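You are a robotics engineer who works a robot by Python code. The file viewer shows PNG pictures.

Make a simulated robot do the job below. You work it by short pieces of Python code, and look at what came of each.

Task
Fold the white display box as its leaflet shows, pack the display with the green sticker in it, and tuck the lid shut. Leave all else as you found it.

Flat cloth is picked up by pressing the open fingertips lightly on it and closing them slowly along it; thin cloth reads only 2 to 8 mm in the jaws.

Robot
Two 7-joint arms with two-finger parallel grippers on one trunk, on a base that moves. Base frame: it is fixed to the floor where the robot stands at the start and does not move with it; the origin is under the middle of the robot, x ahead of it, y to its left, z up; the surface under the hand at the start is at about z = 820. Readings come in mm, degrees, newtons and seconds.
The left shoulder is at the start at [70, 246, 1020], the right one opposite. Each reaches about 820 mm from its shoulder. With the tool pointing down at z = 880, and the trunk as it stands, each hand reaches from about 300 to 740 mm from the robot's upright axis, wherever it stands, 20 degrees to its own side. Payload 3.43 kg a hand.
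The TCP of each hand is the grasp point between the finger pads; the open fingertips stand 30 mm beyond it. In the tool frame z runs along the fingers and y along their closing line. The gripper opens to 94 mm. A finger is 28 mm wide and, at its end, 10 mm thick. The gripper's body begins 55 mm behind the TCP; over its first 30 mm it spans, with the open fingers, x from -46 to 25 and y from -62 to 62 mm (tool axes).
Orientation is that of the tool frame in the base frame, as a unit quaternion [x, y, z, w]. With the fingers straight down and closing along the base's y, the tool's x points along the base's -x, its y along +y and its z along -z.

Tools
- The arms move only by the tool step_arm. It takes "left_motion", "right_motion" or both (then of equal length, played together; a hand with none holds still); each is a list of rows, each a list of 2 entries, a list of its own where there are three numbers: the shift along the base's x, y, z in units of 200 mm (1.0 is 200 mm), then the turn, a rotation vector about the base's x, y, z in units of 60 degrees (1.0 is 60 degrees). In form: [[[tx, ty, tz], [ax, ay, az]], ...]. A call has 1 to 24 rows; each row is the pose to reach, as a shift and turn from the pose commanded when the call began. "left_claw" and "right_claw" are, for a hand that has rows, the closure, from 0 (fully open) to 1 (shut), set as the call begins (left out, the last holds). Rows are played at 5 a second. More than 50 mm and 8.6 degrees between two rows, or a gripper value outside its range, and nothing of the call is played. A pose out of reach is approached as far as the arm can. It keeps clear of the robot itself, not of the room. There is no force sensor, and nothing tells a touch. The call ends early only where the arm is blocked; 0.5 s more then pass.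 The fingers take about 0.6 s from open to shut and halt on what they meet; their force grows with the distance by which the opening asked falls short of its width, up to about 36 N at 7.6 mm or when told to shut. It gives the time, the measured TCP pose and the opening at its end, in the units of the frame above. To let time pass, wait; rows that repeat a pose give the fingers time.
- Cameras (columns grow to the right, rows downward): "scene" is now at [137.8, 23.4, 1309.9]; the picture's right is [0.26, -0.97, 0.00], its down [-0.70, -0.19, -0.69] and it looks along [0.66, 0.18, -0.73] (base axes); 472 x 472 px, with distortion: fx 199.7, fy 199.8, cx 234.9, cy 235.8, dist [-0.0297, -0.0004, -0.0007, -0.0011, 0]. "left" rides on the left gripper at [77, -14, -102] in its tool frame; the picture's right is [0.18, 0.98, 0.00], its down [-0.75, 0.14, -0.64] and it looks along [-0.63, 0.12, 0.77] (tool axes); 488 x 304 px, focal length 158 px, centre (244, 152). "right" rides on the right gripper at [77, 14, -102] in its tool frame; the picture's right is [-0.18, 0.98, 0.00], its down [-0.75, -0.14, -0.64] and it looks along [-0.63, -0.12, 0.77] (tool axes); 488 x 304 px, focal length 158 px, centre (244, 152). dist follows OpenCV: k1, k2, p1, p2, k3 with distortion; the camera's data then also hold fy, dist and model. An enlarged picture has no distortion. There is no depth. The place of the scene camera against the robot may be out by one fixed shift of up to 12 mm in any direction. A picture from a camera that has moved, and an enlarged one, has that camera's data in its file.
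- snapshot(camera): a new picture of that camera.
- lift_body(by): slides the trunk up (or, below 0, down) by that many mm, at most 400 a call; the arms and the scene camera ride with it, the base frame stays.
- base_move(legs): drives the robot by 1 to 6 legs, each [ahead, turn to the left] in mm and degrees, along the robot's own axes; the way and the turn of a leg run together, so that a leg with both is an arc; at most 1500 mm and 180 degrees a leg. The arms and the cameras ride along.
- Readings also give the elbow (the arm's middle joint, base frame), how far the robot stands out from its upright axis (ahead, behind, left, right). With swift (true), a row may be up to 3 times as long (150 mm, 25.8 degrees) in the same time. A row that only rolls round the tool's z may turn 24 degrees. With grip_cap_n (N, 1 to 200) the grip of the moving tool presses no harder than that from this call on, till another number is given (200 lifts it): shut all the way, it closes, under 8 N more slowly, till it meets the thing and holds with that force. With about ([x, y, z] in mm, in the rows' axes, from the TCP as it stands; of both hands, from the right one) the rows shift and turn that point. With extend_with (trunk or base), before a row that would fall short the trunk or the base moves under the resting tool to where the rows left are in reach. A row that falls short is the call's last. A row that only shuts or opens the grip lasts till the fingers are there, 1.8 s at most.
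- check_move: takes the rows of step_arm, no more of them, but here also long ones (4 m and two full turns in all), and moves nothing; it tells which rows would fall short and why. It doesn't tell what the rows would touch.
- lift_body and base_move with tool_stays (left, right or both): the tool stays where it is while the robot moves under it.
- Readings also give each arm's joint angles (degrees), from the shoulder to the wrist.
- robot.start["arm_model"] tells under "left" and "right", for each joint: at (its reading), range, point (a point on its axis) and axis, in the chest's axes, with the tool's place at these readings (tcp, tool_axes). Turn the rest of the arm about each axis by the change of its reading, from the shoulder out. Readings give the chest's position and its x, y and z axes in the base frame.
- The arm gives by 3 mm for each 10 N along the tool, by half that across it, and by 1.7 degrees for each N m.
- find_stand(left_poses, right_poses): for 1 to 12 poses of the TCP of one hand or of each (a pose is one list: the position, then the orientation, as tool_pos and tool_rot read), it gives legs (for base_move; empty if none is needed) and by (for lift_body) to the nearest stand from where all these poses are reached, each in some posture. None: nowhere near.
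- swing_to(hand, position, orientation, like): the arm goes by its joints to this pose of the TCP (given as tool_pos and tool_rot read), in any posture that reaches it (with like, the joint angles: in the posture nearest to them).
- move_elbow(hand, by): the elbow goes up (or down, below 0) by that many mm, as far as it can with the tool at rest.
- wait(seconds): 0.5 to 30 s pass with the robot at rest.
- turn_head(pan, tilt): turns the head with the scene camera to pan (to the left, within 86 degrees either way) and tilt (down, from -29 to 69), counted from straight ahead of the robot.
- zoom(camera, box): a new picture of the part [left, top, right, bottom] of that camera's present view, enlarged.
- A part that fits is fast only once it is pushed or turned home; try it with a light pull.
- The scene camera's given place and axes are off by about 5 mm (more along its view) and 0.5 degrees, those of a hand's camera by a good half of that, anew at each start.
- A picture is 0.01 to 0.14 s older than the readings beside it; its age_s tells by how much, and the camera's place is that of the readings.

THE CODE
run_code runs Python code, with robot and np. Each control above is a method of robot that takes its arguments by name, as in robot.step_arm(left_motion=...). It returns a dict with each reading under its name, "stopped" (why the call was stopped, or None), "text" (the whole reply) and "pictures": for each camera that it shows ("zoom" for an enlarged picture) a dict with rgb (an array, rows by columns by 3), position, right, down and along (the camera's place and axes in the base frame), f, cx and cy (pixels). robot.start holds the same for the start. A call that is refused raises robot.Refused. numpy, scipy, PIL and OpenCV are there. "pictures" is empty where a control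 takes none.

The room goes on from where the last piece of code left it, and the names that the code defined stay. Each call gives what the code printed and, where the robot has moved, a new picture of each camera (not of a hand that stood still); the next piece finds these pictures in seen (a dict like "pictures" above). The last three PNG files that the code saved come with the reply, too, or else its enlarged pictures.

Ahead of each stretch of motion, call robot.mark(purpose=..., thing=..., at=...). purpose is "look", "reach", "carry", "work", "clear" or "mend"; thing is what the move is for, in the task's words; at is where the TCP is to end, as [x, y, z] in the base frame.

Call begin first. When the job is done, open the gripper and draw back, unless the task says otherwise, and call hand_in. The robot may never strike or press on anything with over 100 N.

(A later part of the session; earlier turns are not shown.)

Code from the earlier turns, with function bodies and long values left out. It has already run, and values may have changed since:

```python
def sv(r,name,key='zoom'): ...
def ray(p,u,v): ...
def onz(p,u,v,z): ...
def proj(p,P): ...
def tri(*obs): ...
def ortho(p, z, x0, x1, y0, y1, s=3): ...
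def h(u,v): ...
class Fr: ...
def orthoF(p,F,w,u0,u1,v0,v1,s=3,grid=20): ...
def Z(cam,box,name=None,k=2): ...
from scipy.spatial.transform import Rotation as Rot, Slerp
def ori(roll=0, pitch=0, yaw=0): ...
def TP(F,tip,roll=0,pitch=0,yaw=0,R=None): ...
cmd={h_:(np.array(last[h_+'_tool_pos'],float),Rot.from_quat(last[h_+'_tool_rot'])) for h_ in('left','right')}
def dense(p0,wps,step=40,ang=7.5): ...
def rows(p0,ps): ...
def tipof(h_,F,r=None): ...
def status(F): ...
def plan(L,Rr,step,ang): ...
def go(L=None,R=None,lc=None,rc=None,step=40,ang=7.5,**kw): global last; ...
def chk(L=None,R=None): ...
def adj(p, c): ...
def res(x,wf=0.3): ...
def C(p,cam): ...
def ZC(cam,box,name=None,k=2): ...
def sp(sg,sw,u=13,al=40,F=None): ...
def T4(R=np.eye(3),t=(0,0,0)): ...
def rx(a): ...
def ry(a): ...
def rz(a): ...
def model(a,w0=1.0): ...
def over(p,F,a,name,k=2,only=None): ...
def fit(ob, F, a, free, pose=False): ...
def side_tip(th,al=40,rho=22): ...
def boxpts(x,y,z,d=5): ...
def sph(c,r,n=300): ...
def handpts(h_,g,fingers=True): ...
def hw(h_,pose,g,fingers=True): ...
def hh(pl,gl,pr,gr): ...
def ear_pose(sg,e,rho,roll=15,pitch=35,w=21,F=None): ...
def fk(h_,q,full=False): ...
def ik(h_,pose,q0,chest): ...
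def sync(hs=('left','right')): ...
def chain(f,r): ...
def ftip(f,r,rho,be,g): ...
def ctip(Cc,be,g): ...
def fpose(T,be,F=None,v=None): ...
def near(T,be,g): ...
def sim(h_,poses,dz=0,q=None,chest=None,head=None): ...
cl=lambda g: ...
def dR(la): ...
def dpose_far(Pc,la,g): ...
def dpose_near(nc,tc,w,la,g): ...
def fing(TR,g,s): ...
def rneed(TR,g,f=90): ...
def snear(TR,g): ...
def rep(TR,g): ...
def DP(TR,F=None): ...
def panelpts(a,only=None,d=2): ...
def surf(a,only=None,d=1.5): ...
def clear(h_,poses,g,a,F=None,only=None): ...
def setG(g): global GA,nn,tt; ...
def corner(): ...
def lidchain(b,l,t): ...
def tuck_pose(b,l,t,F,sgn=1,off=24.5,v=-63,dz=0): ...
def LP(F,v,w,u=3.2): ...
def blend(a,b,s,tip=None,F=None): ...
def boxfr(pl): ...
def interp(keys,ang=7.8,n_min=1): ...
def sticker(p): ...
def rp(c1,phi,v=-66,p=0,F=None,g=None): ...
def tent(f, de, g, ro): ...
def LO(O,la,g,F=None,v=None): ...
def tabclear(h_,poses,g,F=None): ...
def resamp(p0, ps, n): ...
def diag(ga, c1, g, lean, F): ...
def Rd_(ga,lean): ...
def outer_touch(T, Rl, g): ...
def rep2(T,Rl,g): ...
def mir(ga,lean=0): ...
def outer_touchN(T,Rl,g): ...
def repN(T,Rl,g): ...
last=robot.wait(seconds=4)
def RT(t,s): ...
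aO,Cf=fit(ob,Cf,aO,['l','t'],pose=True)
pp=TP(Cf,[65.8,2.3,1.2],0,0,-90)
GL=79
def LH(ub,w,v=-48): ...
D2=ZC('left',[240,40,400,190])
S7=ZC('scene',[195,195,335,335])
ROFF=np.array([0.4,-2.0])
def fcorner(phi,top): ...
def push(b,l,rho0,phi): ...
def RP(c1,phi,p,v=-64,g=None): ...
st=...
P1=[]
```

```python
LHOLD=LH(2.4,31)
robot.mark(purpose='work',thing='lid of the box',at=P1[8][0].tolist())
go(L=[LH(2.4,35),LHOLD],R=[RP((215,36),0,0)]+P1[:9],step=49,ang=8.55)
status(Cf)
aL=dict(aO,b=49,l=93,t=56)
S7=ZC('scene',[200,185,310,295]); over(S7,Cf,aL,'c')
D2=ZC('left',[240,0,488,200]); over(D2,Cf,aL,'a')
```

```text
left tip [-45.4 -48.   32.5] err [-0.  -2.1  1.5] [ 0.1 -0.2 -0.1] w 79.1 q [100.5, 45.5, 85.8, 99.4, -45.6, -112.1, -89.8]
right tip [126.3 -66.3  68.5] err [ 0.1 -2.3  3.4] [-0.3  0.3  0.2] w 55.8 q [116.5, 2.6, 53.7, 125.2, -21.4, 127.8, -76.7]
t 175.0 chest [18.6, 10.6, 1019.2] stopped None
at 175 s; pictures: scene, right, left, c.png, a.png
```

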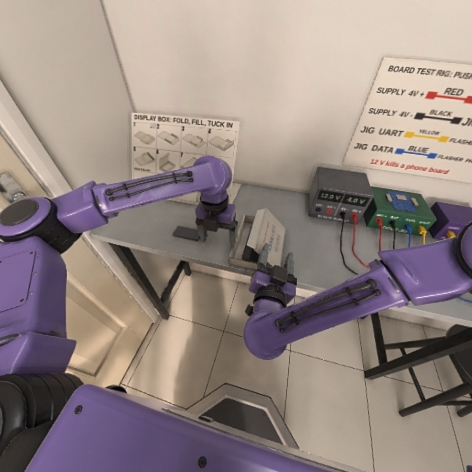

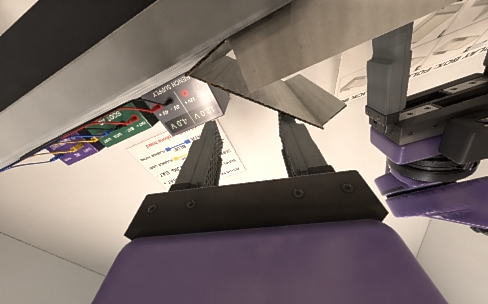

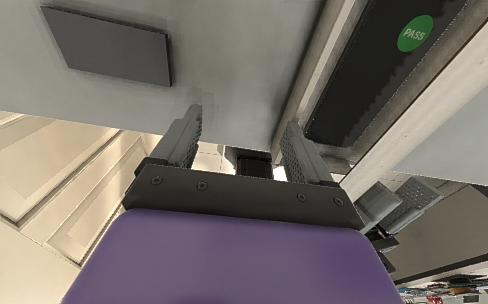

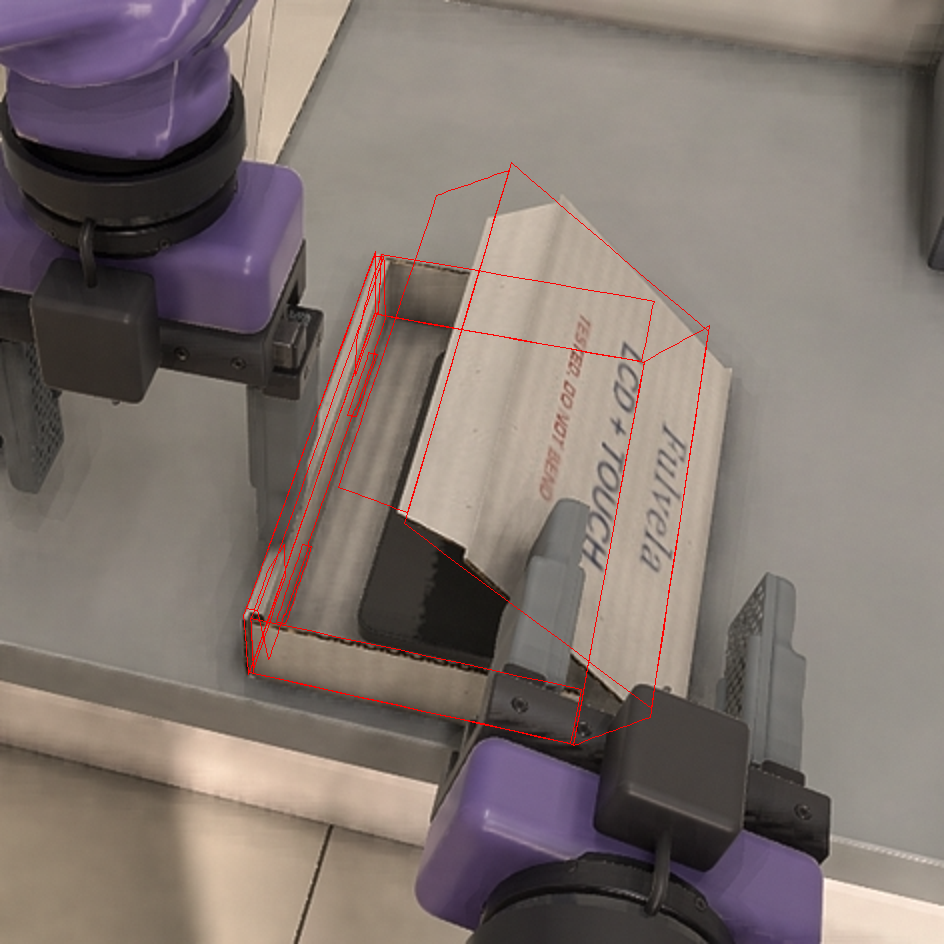

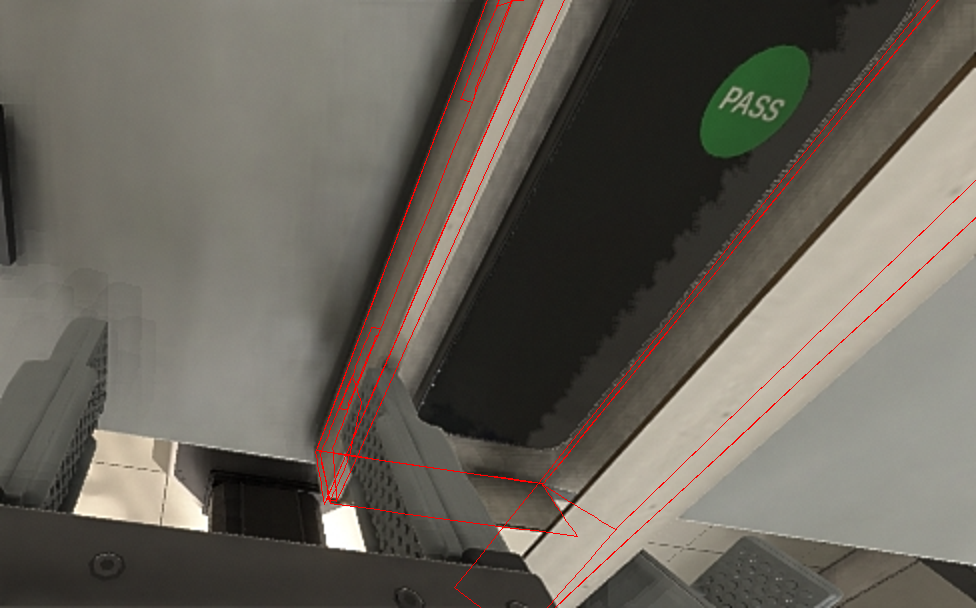

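```python
ob=[(S7,'lid',2,(563,197)),(S7,'tuck',2,(487,218)),(S7,'tuck',1,(398,513)),(S7,'tuck',0,(465,548)),(S7,'back',2,(731,369)),(S7,'sideR',0,(251,674)),(S7,'sideL',1,(384,256))]
aL,C7=fit(ob,Cf,aL,['b','l','t'],pose=True)
over(S7,C7,aL,'c')
R5=ZC('right',[170,20,370,145]); over(R5,Cf,aL,'b')
pm=(np.array(last['right_tool_pos']),Rot.from_quat(last['right_tool_rot'])); Rm=Cf.R.T@pm[1].as_matrix(); T=tipof('right',Cf)
H,Kc,dl,dt=lidchain(aL['b'],aL['l'],aL['t']); n=np.array([dl[1],-dl[0]]); print(H,Kc,Kc+25.5*dt)
for nm,y in (('f1 back',38),('f1 pad',28),('f2 pad',-28)):
    for x in (14,-14):
        P=(T+y*Rm[:,1]+x*Rm[:,0])[[0,2]]; print(nm,x,P.round(1),'rho',round((P-H)@dl,1),'n',round((P-H)@n,1))
```

```text
{'b': 8.9, 'l': 126.0, 't': 53.9, 'du': 0.3, 'dv': -0.4, 'dth': -0.5} res mm [0.0, -0.8, 0.1, 0.1, -1.1, 0.0, 0.7, 0.4, -0.1, 0.4, 0.4, 0.0, -0.0, -0.3]
[144.09843139   5.73247223] [69.15864655 80.69932256] [43.96357639 76.76760032]
f1 back 14 [86.1 63.7] rho 81.9 n -0.0
f1 back -14 [92.6 90.8] rho 96.6 n 23.7
f1 pad 14 [95.9 61.4] rho 73.4 n 5.2
f1 pad -14 [102.3  88.5] rho 88.1 n 29.0
f2 pad 14 [150.4  48.6] rho 25.9 n 34.7
f2 pad -14 [156.8  75.7] rho 40.5 n 58.5
at 175 s; pictures: c.png, b.png
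```

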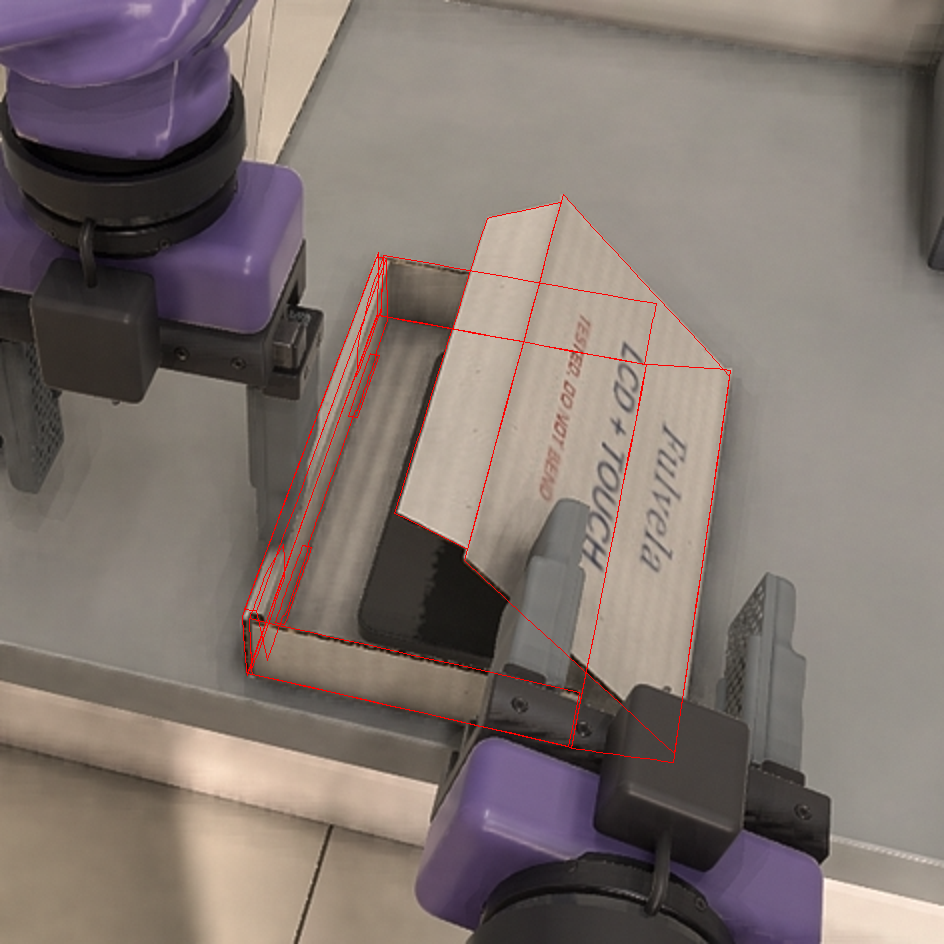

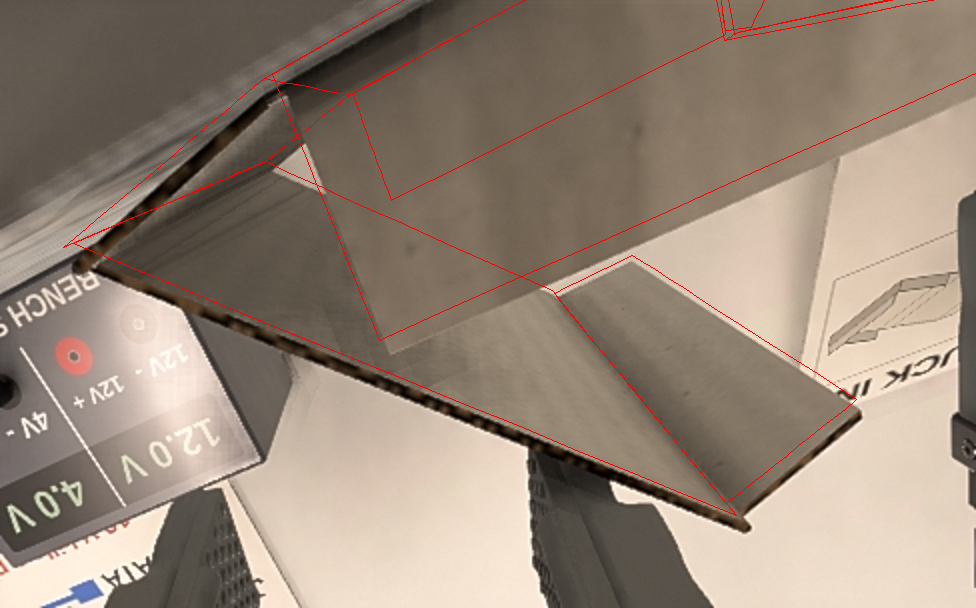

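```python
GR=24
Rw=[RP(c,ph,p,g=GR) for c,ph,p in (((114,76),-8,4),((134,84),0,2),((155,87),8,0),((176,88),16,0),((193,90),24,0),((201,95),30,0))]
print([clear('right',[p],GR,dict(aL,b=3,l=68),Cf)[0] for p in Rw[-2:]]); chk(R=Rw)
robot.mark(purpose='mend',thing='lid of the box',at=Rw[-1][0].tolist())
go(R=Rw,rc=cl(GR),step=49,ang=8.55); status(Cf)
aL2=dict(aL,b=3,l=66)
S7=ZC('scene',[205,180,335,310]); over(S7,Cf,aL2,'c')
R5=ZC('right',[150,0,420,170]); over(R5,Cf,aL2,'b')
```

```text
[2.0, 7.0]
every row is in reach
left tip [-45.4 -48.   32.4] err [-0.1 -2.   1.4] [ 0.1 -0.4 -0.1] w 79.1 q [100.5, 45.5, 85.8, 99.4, -45.5, -112.1, -89.8]
right tip [217.3 -66.2 103. ] err [ 1.3 -2.2  1.6] [-0.2  0.1  0.2] w 23.6 q [136.4, 6.1, 38.6, 139.4, -17.0, 119.4, -99.6]
t 176.8 chest [17.6, 10.0, 1019.3] stopped None
at 177 s; pictures: scene, right, c.png, b.png
```

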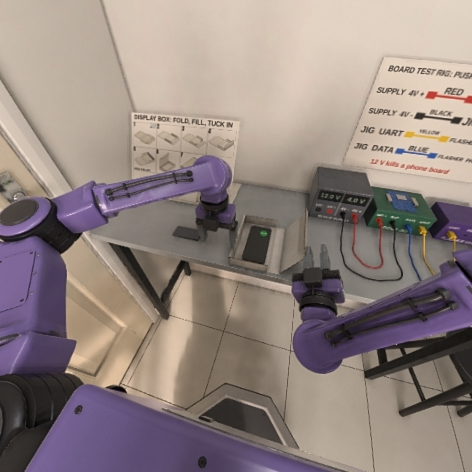

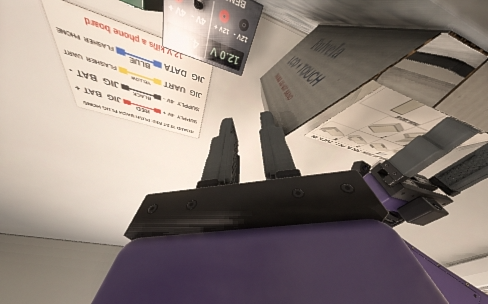

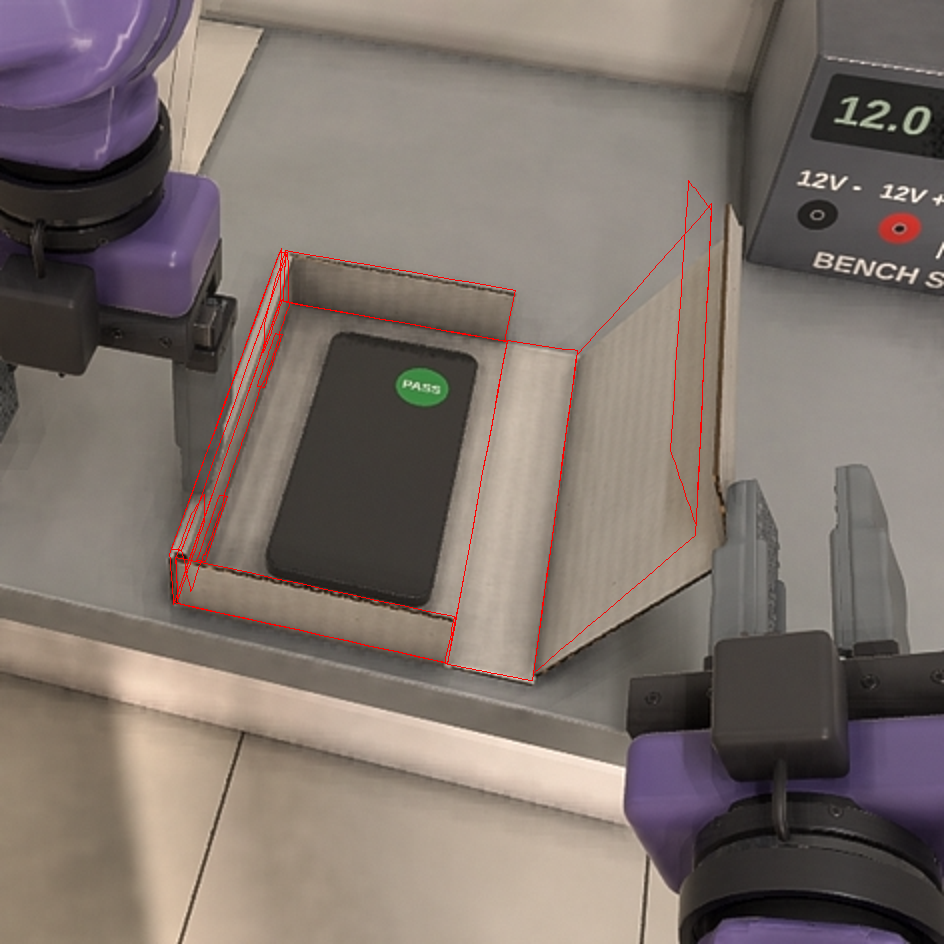

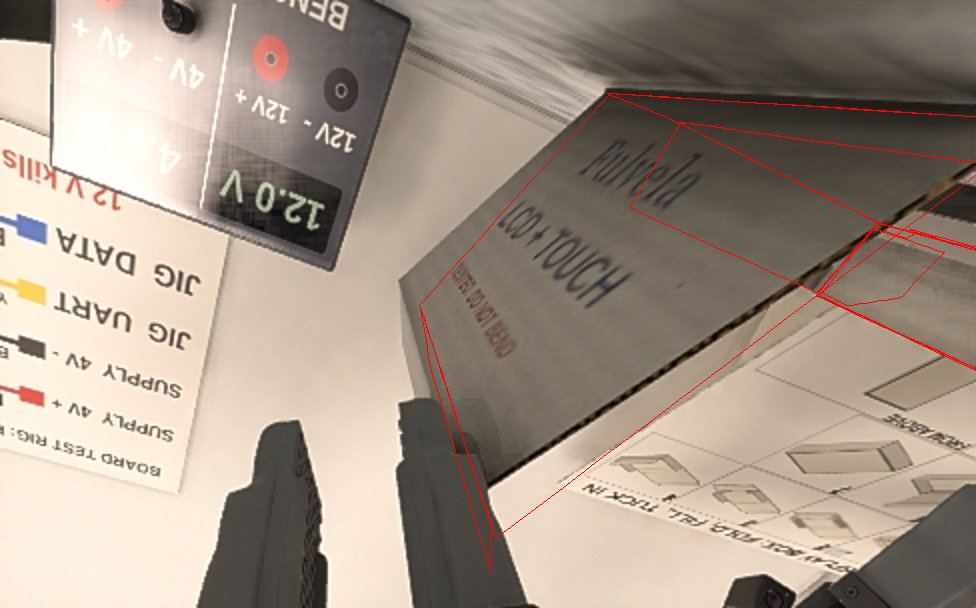

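```python
ob=[(S7,'lid',2,(742,230)),(S7,'tuck',2,(727,205)),(S7,'tuck',1,(717,478)),(S7,'back',2,(578,351)),(S7,'back',1,(534,681)),(R5,'lid',2,(400,282))]
aL2,_=fit(ob,Cf,aL2,['b','l','t'])
pm=(np.array(last['right_tool_pos']),Rot.from_quat(last['right_tool_rot'])); print(clear('right',[pm],23.6,aL2,Cf))
def TK(b,l,t,v=-64,off=24.5):
    p=tuck_pose(b,l,t,Cf,-1,off=off,v=v); return (p[0]+Cf.R@[ROFF[0]-0.8,0,ROFF[1]],p[1])
keys=[(2,56,54),(8,80,54),(25,85,55),(50,68,55),(35,50,88),(12,33,131),(16,48,98),(18,52,68)]
def LS(w,u=62,pit=50): return TP(Cf,[u+1+10*np.cos(np.radians(pit)),-99,w+10*np.sin(np.radians(pit))],R=ori(0,pit,-90))
for k in keys:
    p=TK(*k); print(k,Cf.l(p[0]).round(),hh(LS(33),0,p,1),clear('left',[LS(33)],0,dict(aO,b=k[0],l=k[1],t=k[2]),Cf,only=('lid','tuck','back')),tabclear('right',[p],1))
chk(R=[TK(*k) for k in keys]); sim('right',[TK(*k) for k in keys]); chk(L=[LS(33)]); print(tabclear('left',[LS(33)],0))
```

```text
{'b': 0.5, 'l': 59.7, 't': 57.7} res mm [0.4, -2.1, -0.2, -1.4, -0.3, -1.4, -0.5, 1.0, -0.7, 0.6, -0.7, -2.6]
[0.0]
(2, 56, 54) [191. -94. 112.] 86.0 [58.0] [82.0]
(8, 80, 54) [128. -94. 124.] 49.0 [58.0] [82.0]
(25, 85, 55) [ 81. -94. 118.] 19.0 [45.0] [77.0]
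(50, 68, 55) [ 58. -94. 120.] 8.0 [23.0] [81.0]
(35, 50, 88) [123. -94. 126.] 48.0 [58.0] [85.0]
(12, 33, 131) [194. -94.  82.] 82.0 [58.0] [55.0]
(16, 48, 98) [166. -94. 111.] 65.0 [58.0] [71.0]
(18, 52, 68) [161. -94. 125.] 68.0 [58.0] [84.0]
every row is in reach
[134.   6.  44. 136. -16. 121. -97.] 0.0 elb [ 293. -255.  186.] wr [275. -59. -86.]
[ 138.   -6.   50.  127.   -0.  116. -123.] 0.0 elb [ 276. -193.  198.] wr [275.   4. -74.]
[ 129.   -9.   55.  119.   -5.  122. -157.] 0.0 elb [ 299. -177.  166.] wr [276.  51. -80.]
[ 133.  -15.   55.  115.    3.  117. -160.] 0.0 elb [ 283. -149.  173.] wr [276.  74. -78.]
[ 137.   -6.   51.  127.   -1.  117. -156.] 0.0 elb [ 279. -194.  195.] wr [275.   9. -72.]
[ 136.   -5.   38.  134.  -10.  119. -148.] 0.0 elb [ 286. -201.  189.] wr [ 275.  -62. -116.]
[ 135.   -1.   45.  133.   -9.  119. -144.] 0.0 elb [ 288. -221.  191.] wr [275. -34. -88.]
[ 131.    5.   50.  133.  -15.  123. -130.] 0.0 elb [ 301. -250.  177.] wr [275. -29. -73.]
every row is in reach
[33.0]
at 177 s; pictures: scene
```

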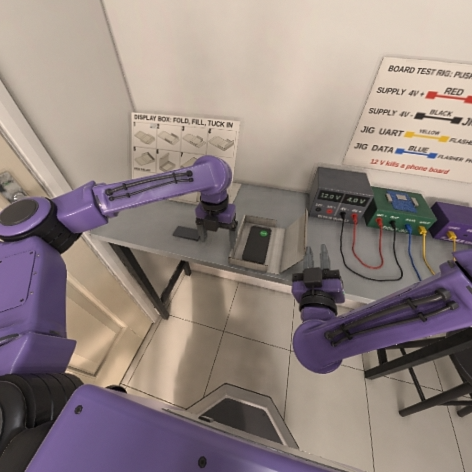

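```python
def RC(c,phi,v=-64):
    f=np.radians(phi); return RP(np.array(c)-(GR/2+5)*np.array([np.cos(f),np.sin(f)]),phi,0,v,g=GR)
Rw=[RC((207,122),29),RC((197,141),27),RC((183,139),26)]
chk(R=Rw)
robot.mark(purpose='reach',thing='tuck flap of the lid',at=TK(0,55,55)[0].tolist())
go(R=Rw,L=[LH(2.4,36),LH(3,42),LH(6,48,-52)],step=49); status(Cf)
aL2=dict(aL,b=0,l=55,t=55)
S7=ZC('scene',[205,180,335,310]); over(S7,Cf,aL2,'c')
R5=ZC('right',[150,0,420,170]); over(R5,Cf,aL2,'b')
```

```text
every row is in reach
left tip [-43.5 -52.2  47.1] err [-1.4 -2.2 -0.9] [ 0.   0.2 -0.1] w 79.2 q [102.8, 45.0, 85.3, 99.8, -43.0, -113.7, -88.2]
right tip [182.6 -65.9 141.2] err [-0.9 -1.9  4.4] [-0.4  0.2 -0. ] w 23.6 q [137.5, 8.1, 47.9, 136.9, -10.2, 117.7, -102.8]
t 178.0 chest [18.8, 10.7, 1019.2] stopped None
at 178 s; pictures: scene, right, left, c.png, b.png
```

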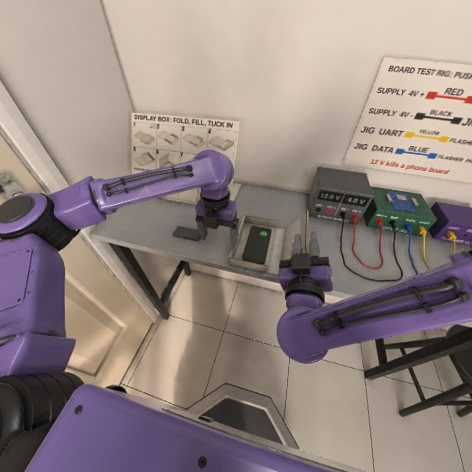

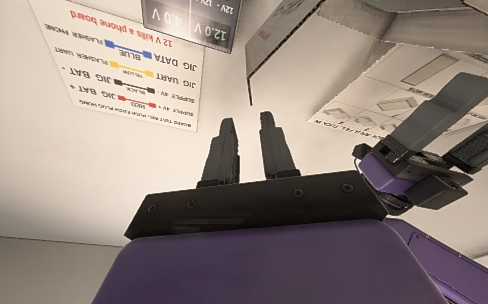

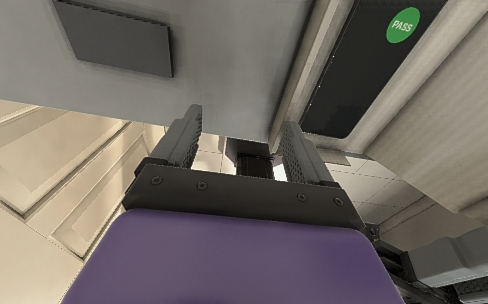

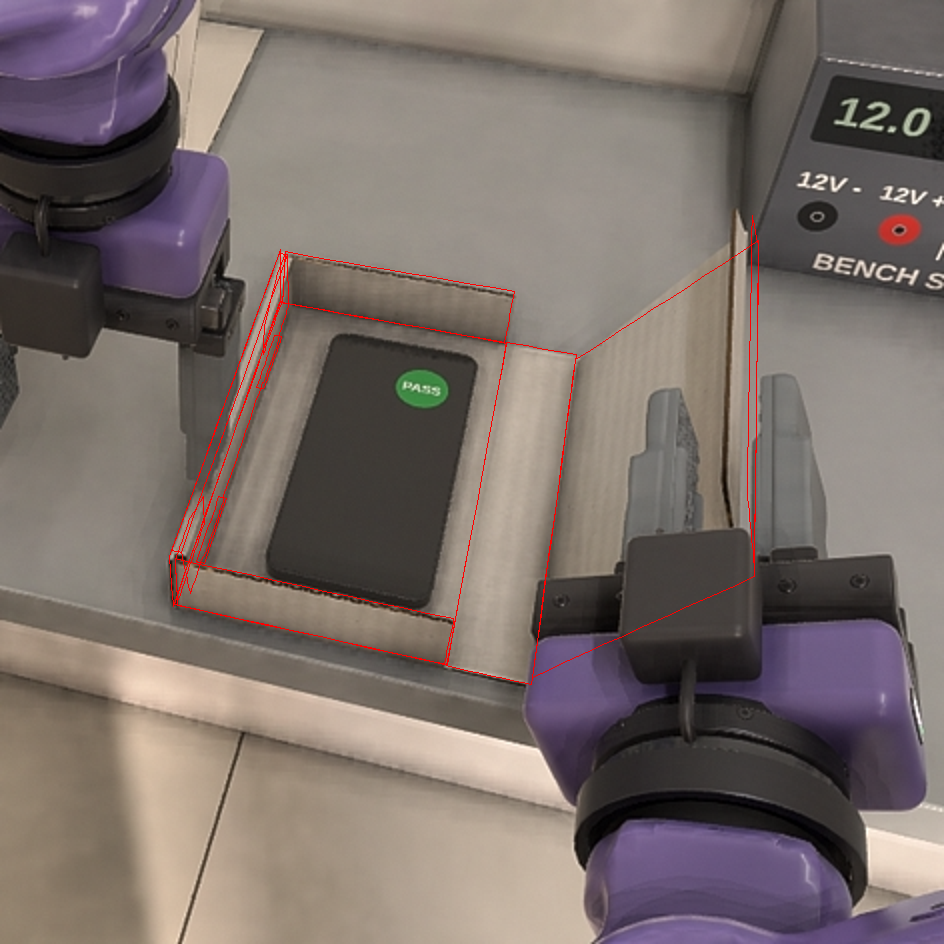

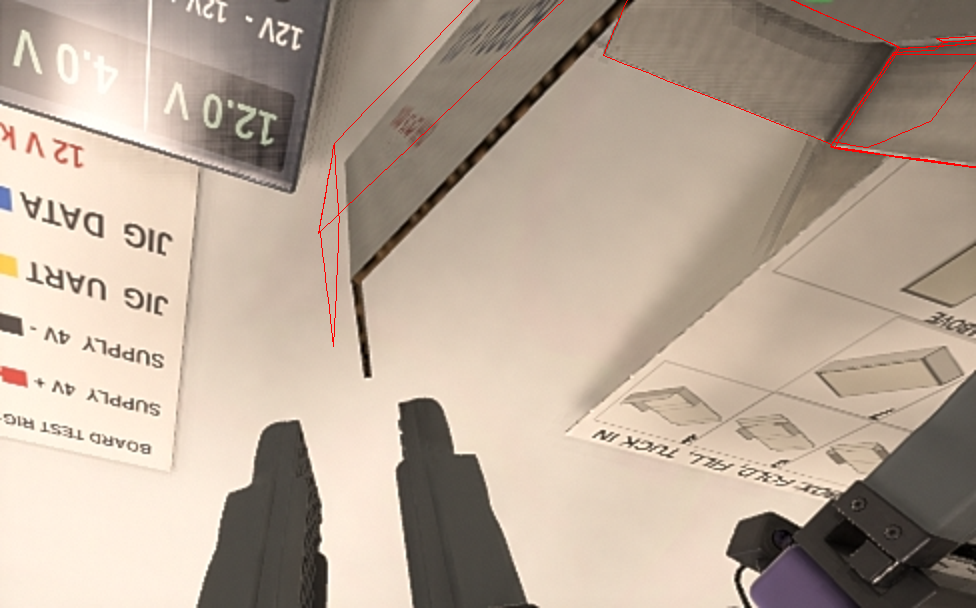

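```python
ob=[(R5,'lid',1,(357,280)),(R5,'tuck',1,(368,377)),(R5,'lid',2,(347,163)),(S7,'tuck',2,(737,210)),(S7,'tuck',1,(724,484))]
aL2,_=fit(ob,Cf,dict(aL2,b=0),['l','t'])
ROFF=np.array([1.2,-3.4])
def LS(w,u=62,pit=55): return TP(Cf,[u+1+10*np.cos(np.radians(pit)),-90,w+10*np.sin(np.radians(pit))],R=ori(0,pit,-90))
k0=(0,aL2['l'],aL2['t'])
Lw=[TP(Cf,[-15,-62,55],R=ori(0,12,-90)),TP(Cf,[30,-82,58],R=ori(0,35,-90)),LS(44,58,50),LS(36),LS(28.5)]
Ld=dense(cmd['left'],Lw,40,8.2)
Rd=resamp(cmd['right'],[TK(*k0,off=42),TK(*k0,off=32),TK(*k0,off=24.5)],len(Ld))
print(len(Ld),clear('left',Ld,40,aL2,Cf),clear('right',Rd,GR,aL2,Cf))
r=robot.check_move(left_motion=rows(cmd['left'],Ld),right_motion=rows(cmd['right'],Rd))['text']; print(r)
if 'every row' in r:
    go(L=Ld,R=Rd,lc=cl(1),step=49,ang=8.55)
    go(R=[Rd[-1]],rc=1); status(Cf)
    S7=ZC('scene',[205,180,335,310]); over(S7,Cf,aL2,'c')
    R5=ZC('right',[150,0,420,170]); over(R5,Cf,aL2,'b')
    D2=ZC('left',[150,40,390,190]); over(D2,Cf,aL2,'a')
```

```text
{'l': 59.6, 't': 53.1} res mm [-1.0, -1.3, -0.8, -0.8, 0.5, -0.9, -1.4, -2.4, 0.2, -2.2]
9 [21.0, 25.0, 23.0, 13.0, 7.0, 2.0, 0.0, 0.0, 0.0] [10.0, 11.0, 11.0, 11.0, 11.0, 11.0, 11.0, 11.0, 11.0]
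every row is in reach
left tip [ 67.2 -92.7  39.1] err [-1.6 -2.7  2.3] [ 0.4 -0.2 -0.2] w 0.0 q [72.6, 60.7, 104.3, 112.4, -40.4, -61.4, -127.3]
right tip [190.8 -66.9 112.6] err [ 1.6 -2.9  1.3] [-0.   0.2 -0.2] w 0.6 q [134.5, 4.9, 44.1, 136.4, -14.8, 121.2, -97.1]
t 180.9 chest [18.6, 10.6, 1018.9] stopped None
at 181 s; pictures: scene, right, left, c.png, b.png, a.png
```

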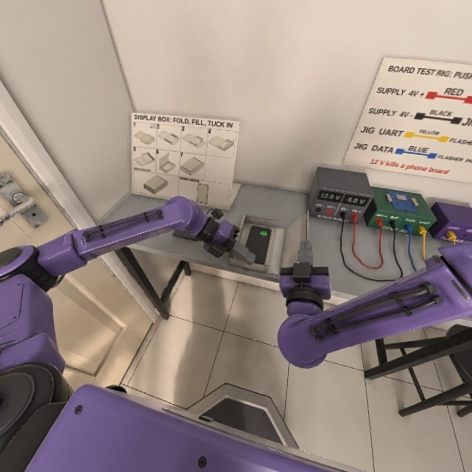

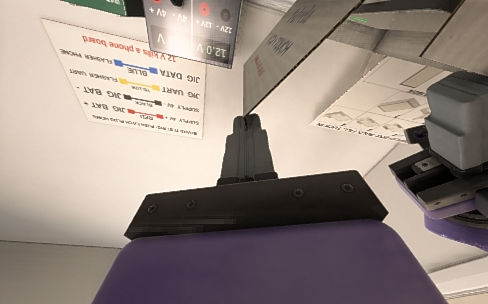

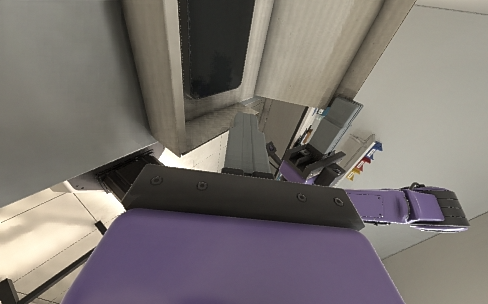

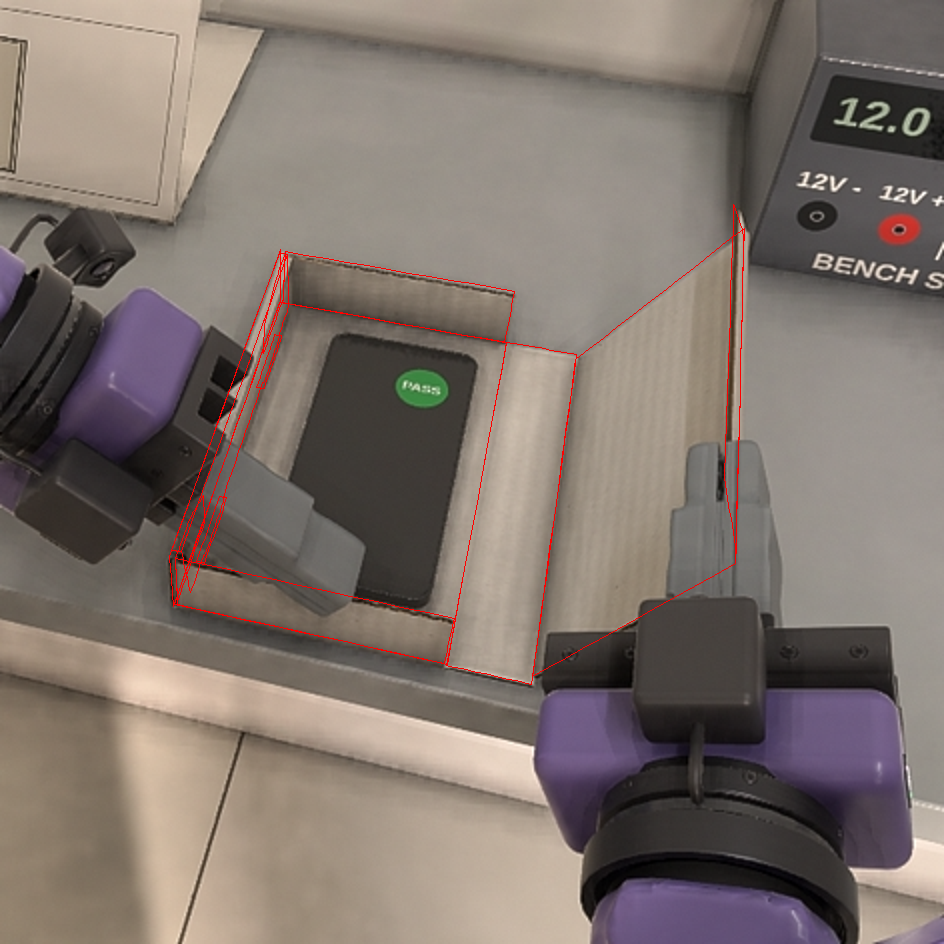

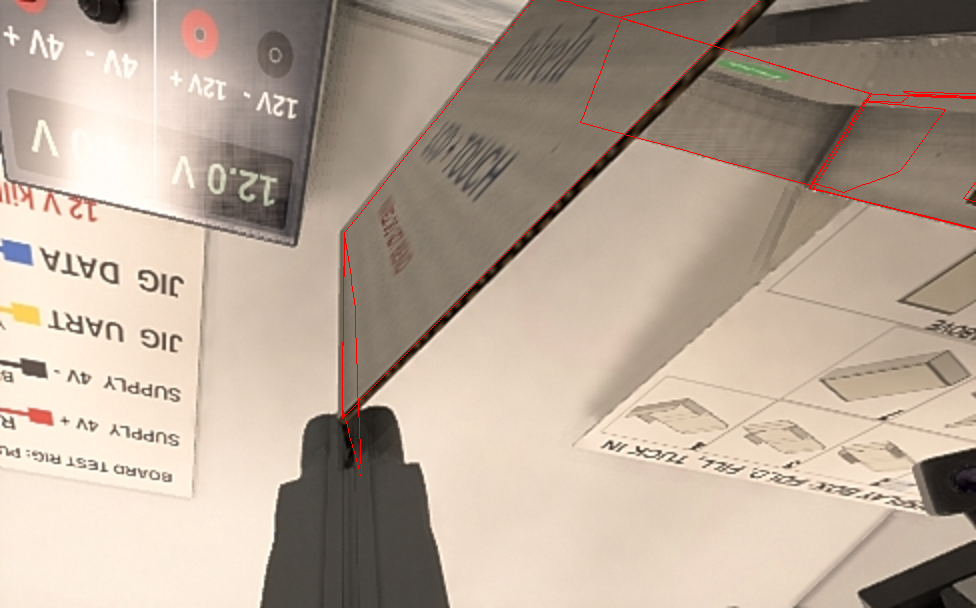

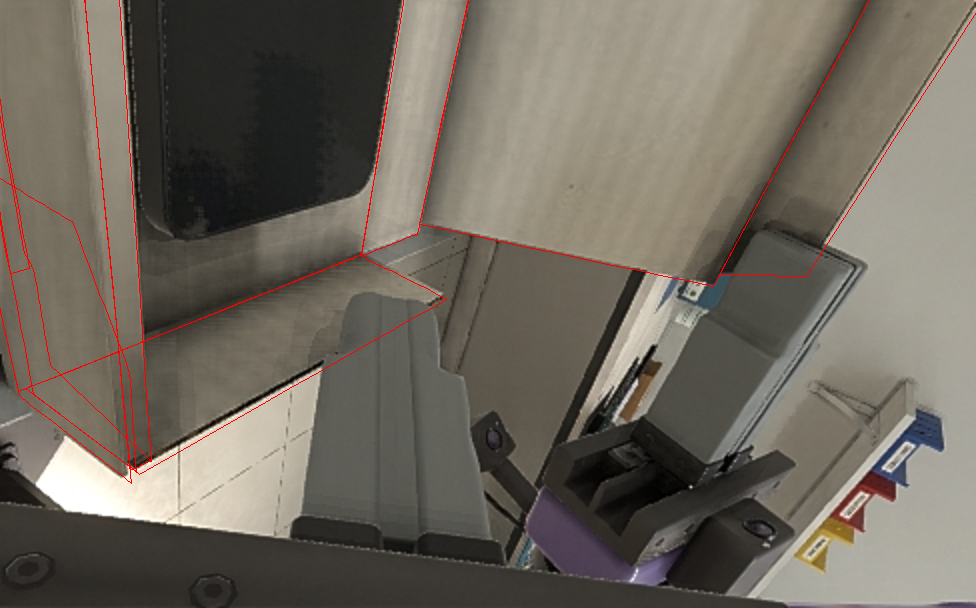

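```python
print(aL2, ROFF)
status(Cf)
```

```text
{'sR': 88.5, 'sL': 88.5, 'eR': 90, 'eL': 90, 'f': 88.5, 'r1': 86, 'r2': 91, 'b': 0, 'l': np.float64(59.64523538087165), 't': np.float64(53.057153981893514)} [ 1.2 -3.4]
left tip [ 67.2 -92.7  39.1] err [-1.6 -2.7  2.3] [ 0.4 -0.2 -0.2] w 0.0 q [72.6, 60.7, 104.3, 112.4, -40.4, -61.4, -127.3]
right tip [190.8 -66.9 112.6] err [ 1.6 -2.9  1.3] [-0.   0.2 -0.2] w 0.6 q [134.5, 4.9, 44.1, 136.4, -14.8, 121.2, -97.1]
t 180.9 chest [18.6, 10.6, 1018.9] stopped None
at 181 s; pictures: none, as the robot has not moved
```

```python
p1=ZC('scene',[205,180,335,310],'a.png')
p2=ZC('right',[100,0,440,300],'b.png')
p3=ZC('left',[100,0,440,300],'c.png')
```

```text
at 181 s; pictures: a.png.png, b.png.png, c.png.png
```

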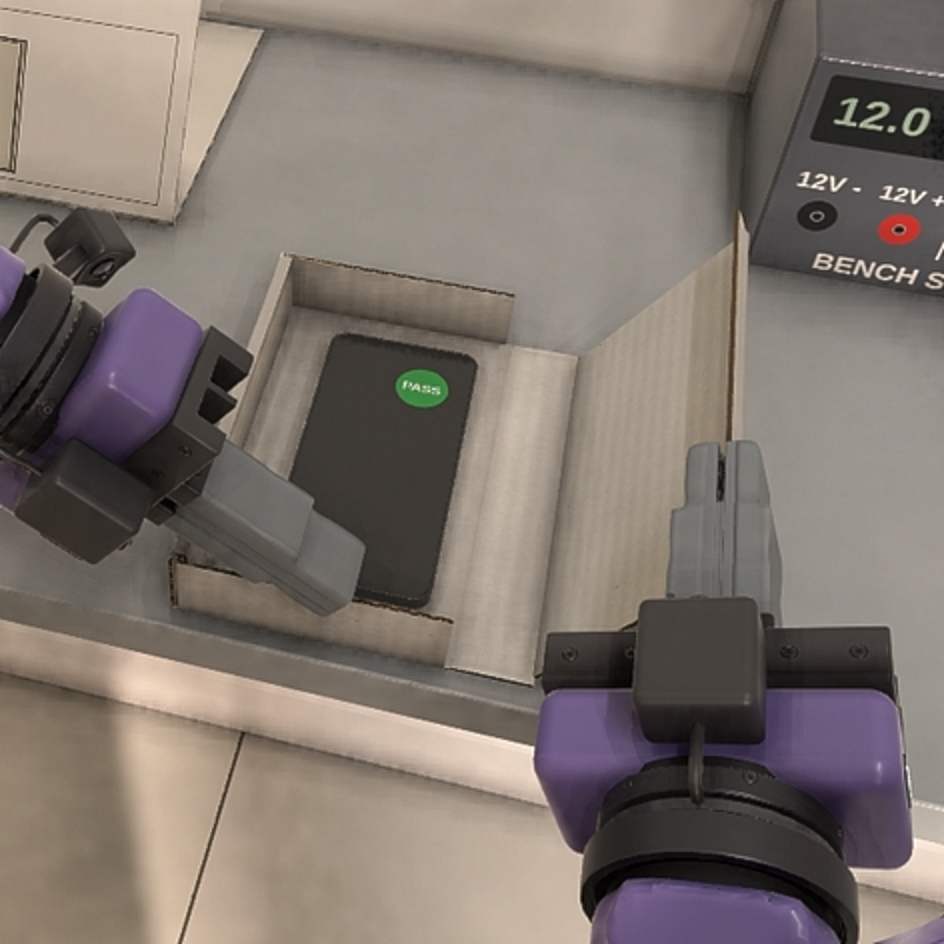

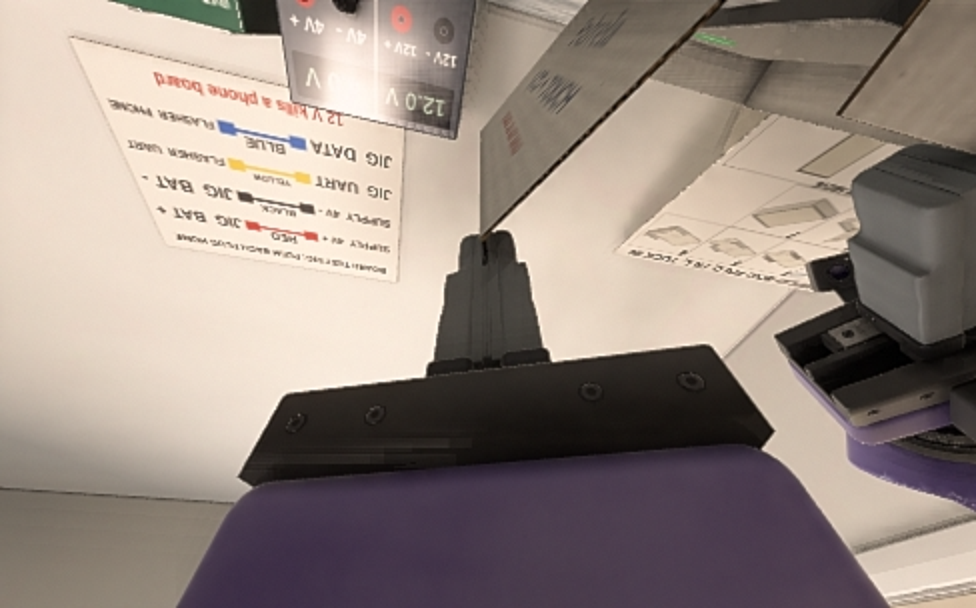

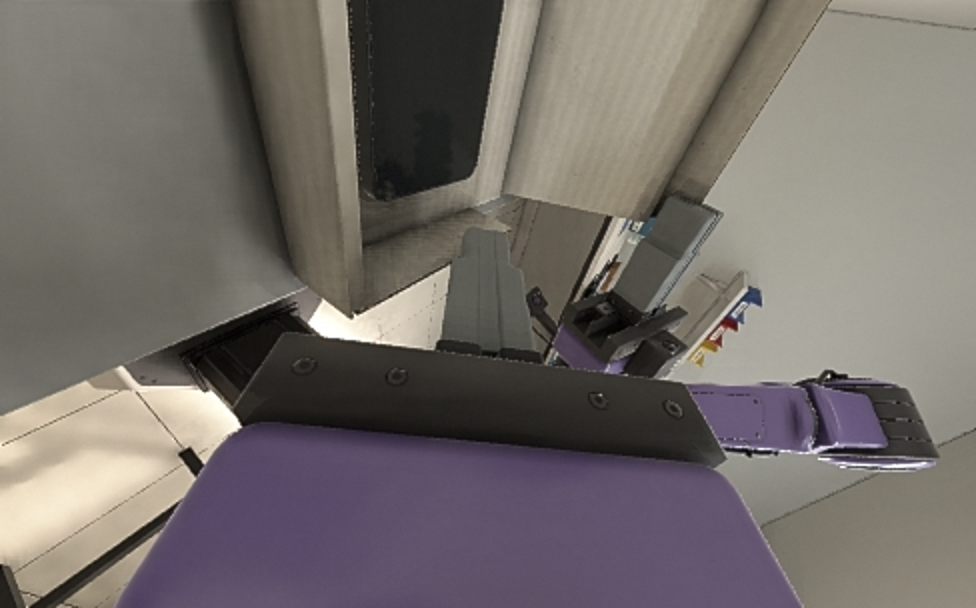

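```python
keys=[(0,59.6,53.1),(8,80,54),(25,78,55),(48,60,55),(35,50,88),(12,33,131),(16,48,98),(18,52,68)]
ks=interp(keys)
Lp=LS(25.5)
for k in ks:
    p=TK(*k)
    H,Kc,dl,dt=lidchain(*k)
    a={**aL2,'b':k[0],'l':k[1],'t':k[2]}
    print(k.round(0),Cf.l(p[0]).round(0),'Kc',Kc.round(0),'hh',hh(Lp,0,p,1),'L-lid',clear('left',[Lp],0,a,Cf,only=['lid','tuck','back']))
print(len(ks))
chk(None,[TK(*k) for k in ks][:24])
```

```text
[ 2. 65. 53.] [175. -94. 117.] Kc [186.  99.] hh 84.0 L-lid [54.0]
[ 4. 70. 54.] [160. -94. 121.] Kc [174. 105.] hh 77.0 L-lid [54.0]
[ 6. 75. 54.] [144. -94. 123.] Kc [161. 109.] hh 70.0 L-lid [54.0]
[ 8. 80. 54.] [129. -94. 123.] Kc [148. 111.] hh 61.0 L-lid [54.0]
[14. 79. 54.] [118. -94. 124.] Kc [138. 114.] hh 53.0 L-lid [54.0]
[19. 79. 55.] [107. -94. 124.] Kc [128. 116.] hh 46.0 L-lid [54.0]
[25. 78. 55.] [ 95. -94. 124.] Kc [118. 118.] hh 40.0 L-lid [54.0]
[36. 69. 55.] [ 87. -94. 127.] Kc [110. 122.] hh 34.0 L-lid [54.0]
[48. 60. 55.] [ 78. -94. 130.] Kc [101. 126.] hh 28.0 L-lid [48.0]
[44. 57. 66.] [ 93. -94. 130.] Kc [116. 128.] hh 39.0 L-lid [54.0]
[39. 53. 77.] [108. -94. 128.] Kc [132. 127.] hh 50.0 L-lid [54.0]
[35. 50. 88.] [124. -94. 125.] Kc [148. 125.] hh 59.0 L-lid [54.0]
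[29. 46. 99.] [144. -94. 118.] Kc [168. 119.] hh 65.0 L-lid [54.0]
[ 24.  42. 110.] [163. -94. 109.] Kc [187. 110.] hh 75.0 L-lid [54.0]
[ 18.  37. 120.] [180. -94.  96.] Kc [204.  97.] hh 83.0 L-lid [54.0]
[ 12.  33. 131.] [195. -94.  81.] Kc [219.  82.] hh 90.0 L-lid [54.0]
[ 13.  38. 120.] [186. -94.  91.] Kc [210.  91.] hh 86.0 L-lid [54.0]
[ 15.  43. 109.] [177. -94. 101.] Kc [200.  99.] hh 81.0 L-lid [54.0]
[16. 48. 98.] [167. -94. 109.] Kc [190. 105.] hh 73.0 L-lid [54.0]
[16. 49. 90.] [165. -94. 113.] Kc [187. 106.] hh 72.0 L-lid [54.0]
[17. 50. 83.] [164. -94. 117.] Kc [184. 108.] hh 74.0 L-lid [54.0]
[18. 51. 76.] [162. -94. 120.] Kc [182. 109.] hh 77.0 L-lid [54.0]
[18. 52. 68.] [161. -94. 123.] Kc [179. 110.] hh 79.0 L-lid [54.0]
23
every row is in reach
at 181 s; pictures: scene
```

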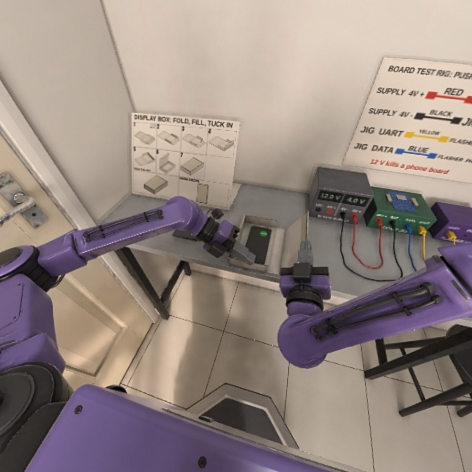

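```python
ksA=interp([(0,59.6,53.1),(8,80,54),(25,78,55),(48,60,55)])
Rp=[TK(*k) for k in ksA]
robot.mark(purpose='work',thing='lid and back wall of the display box',at=Rp[-1][0].round(0).tolist())
go(L=[LS(25.5)],R=Rp,ang=8.4)
status(Cf)
p1=ZC('scene',[205,180,335,310],'a')
over(p1,Cf,{**aL2,'b':48,'l':60,'t':55},'a2')
p2=ZC('right',[100,0,440,300],'b')
```

```text
left tip [ 69.2 -92.4  37.7] err [ 0.4 -2.4  3.9] [ 0.3 -0.3 -0.3] w 0.0 q [70.8, 60.5, 106.1, 112.3, -40.9, -61.9, -127.0]
right tip [ 79.6 -66.9 133.4] err [ 1.8 -2.9  3.7] [-0.   0.6 -0.1] w 0.6 q [140.8, -14.8, 53.8, 119.4, 10.6, 110.5, -142.0]
t 183.2 chest [18.3, 10.6, 1018.8] stopped None
at 183 s; pictures: scene, right, a.png, a2.png, b.png
```

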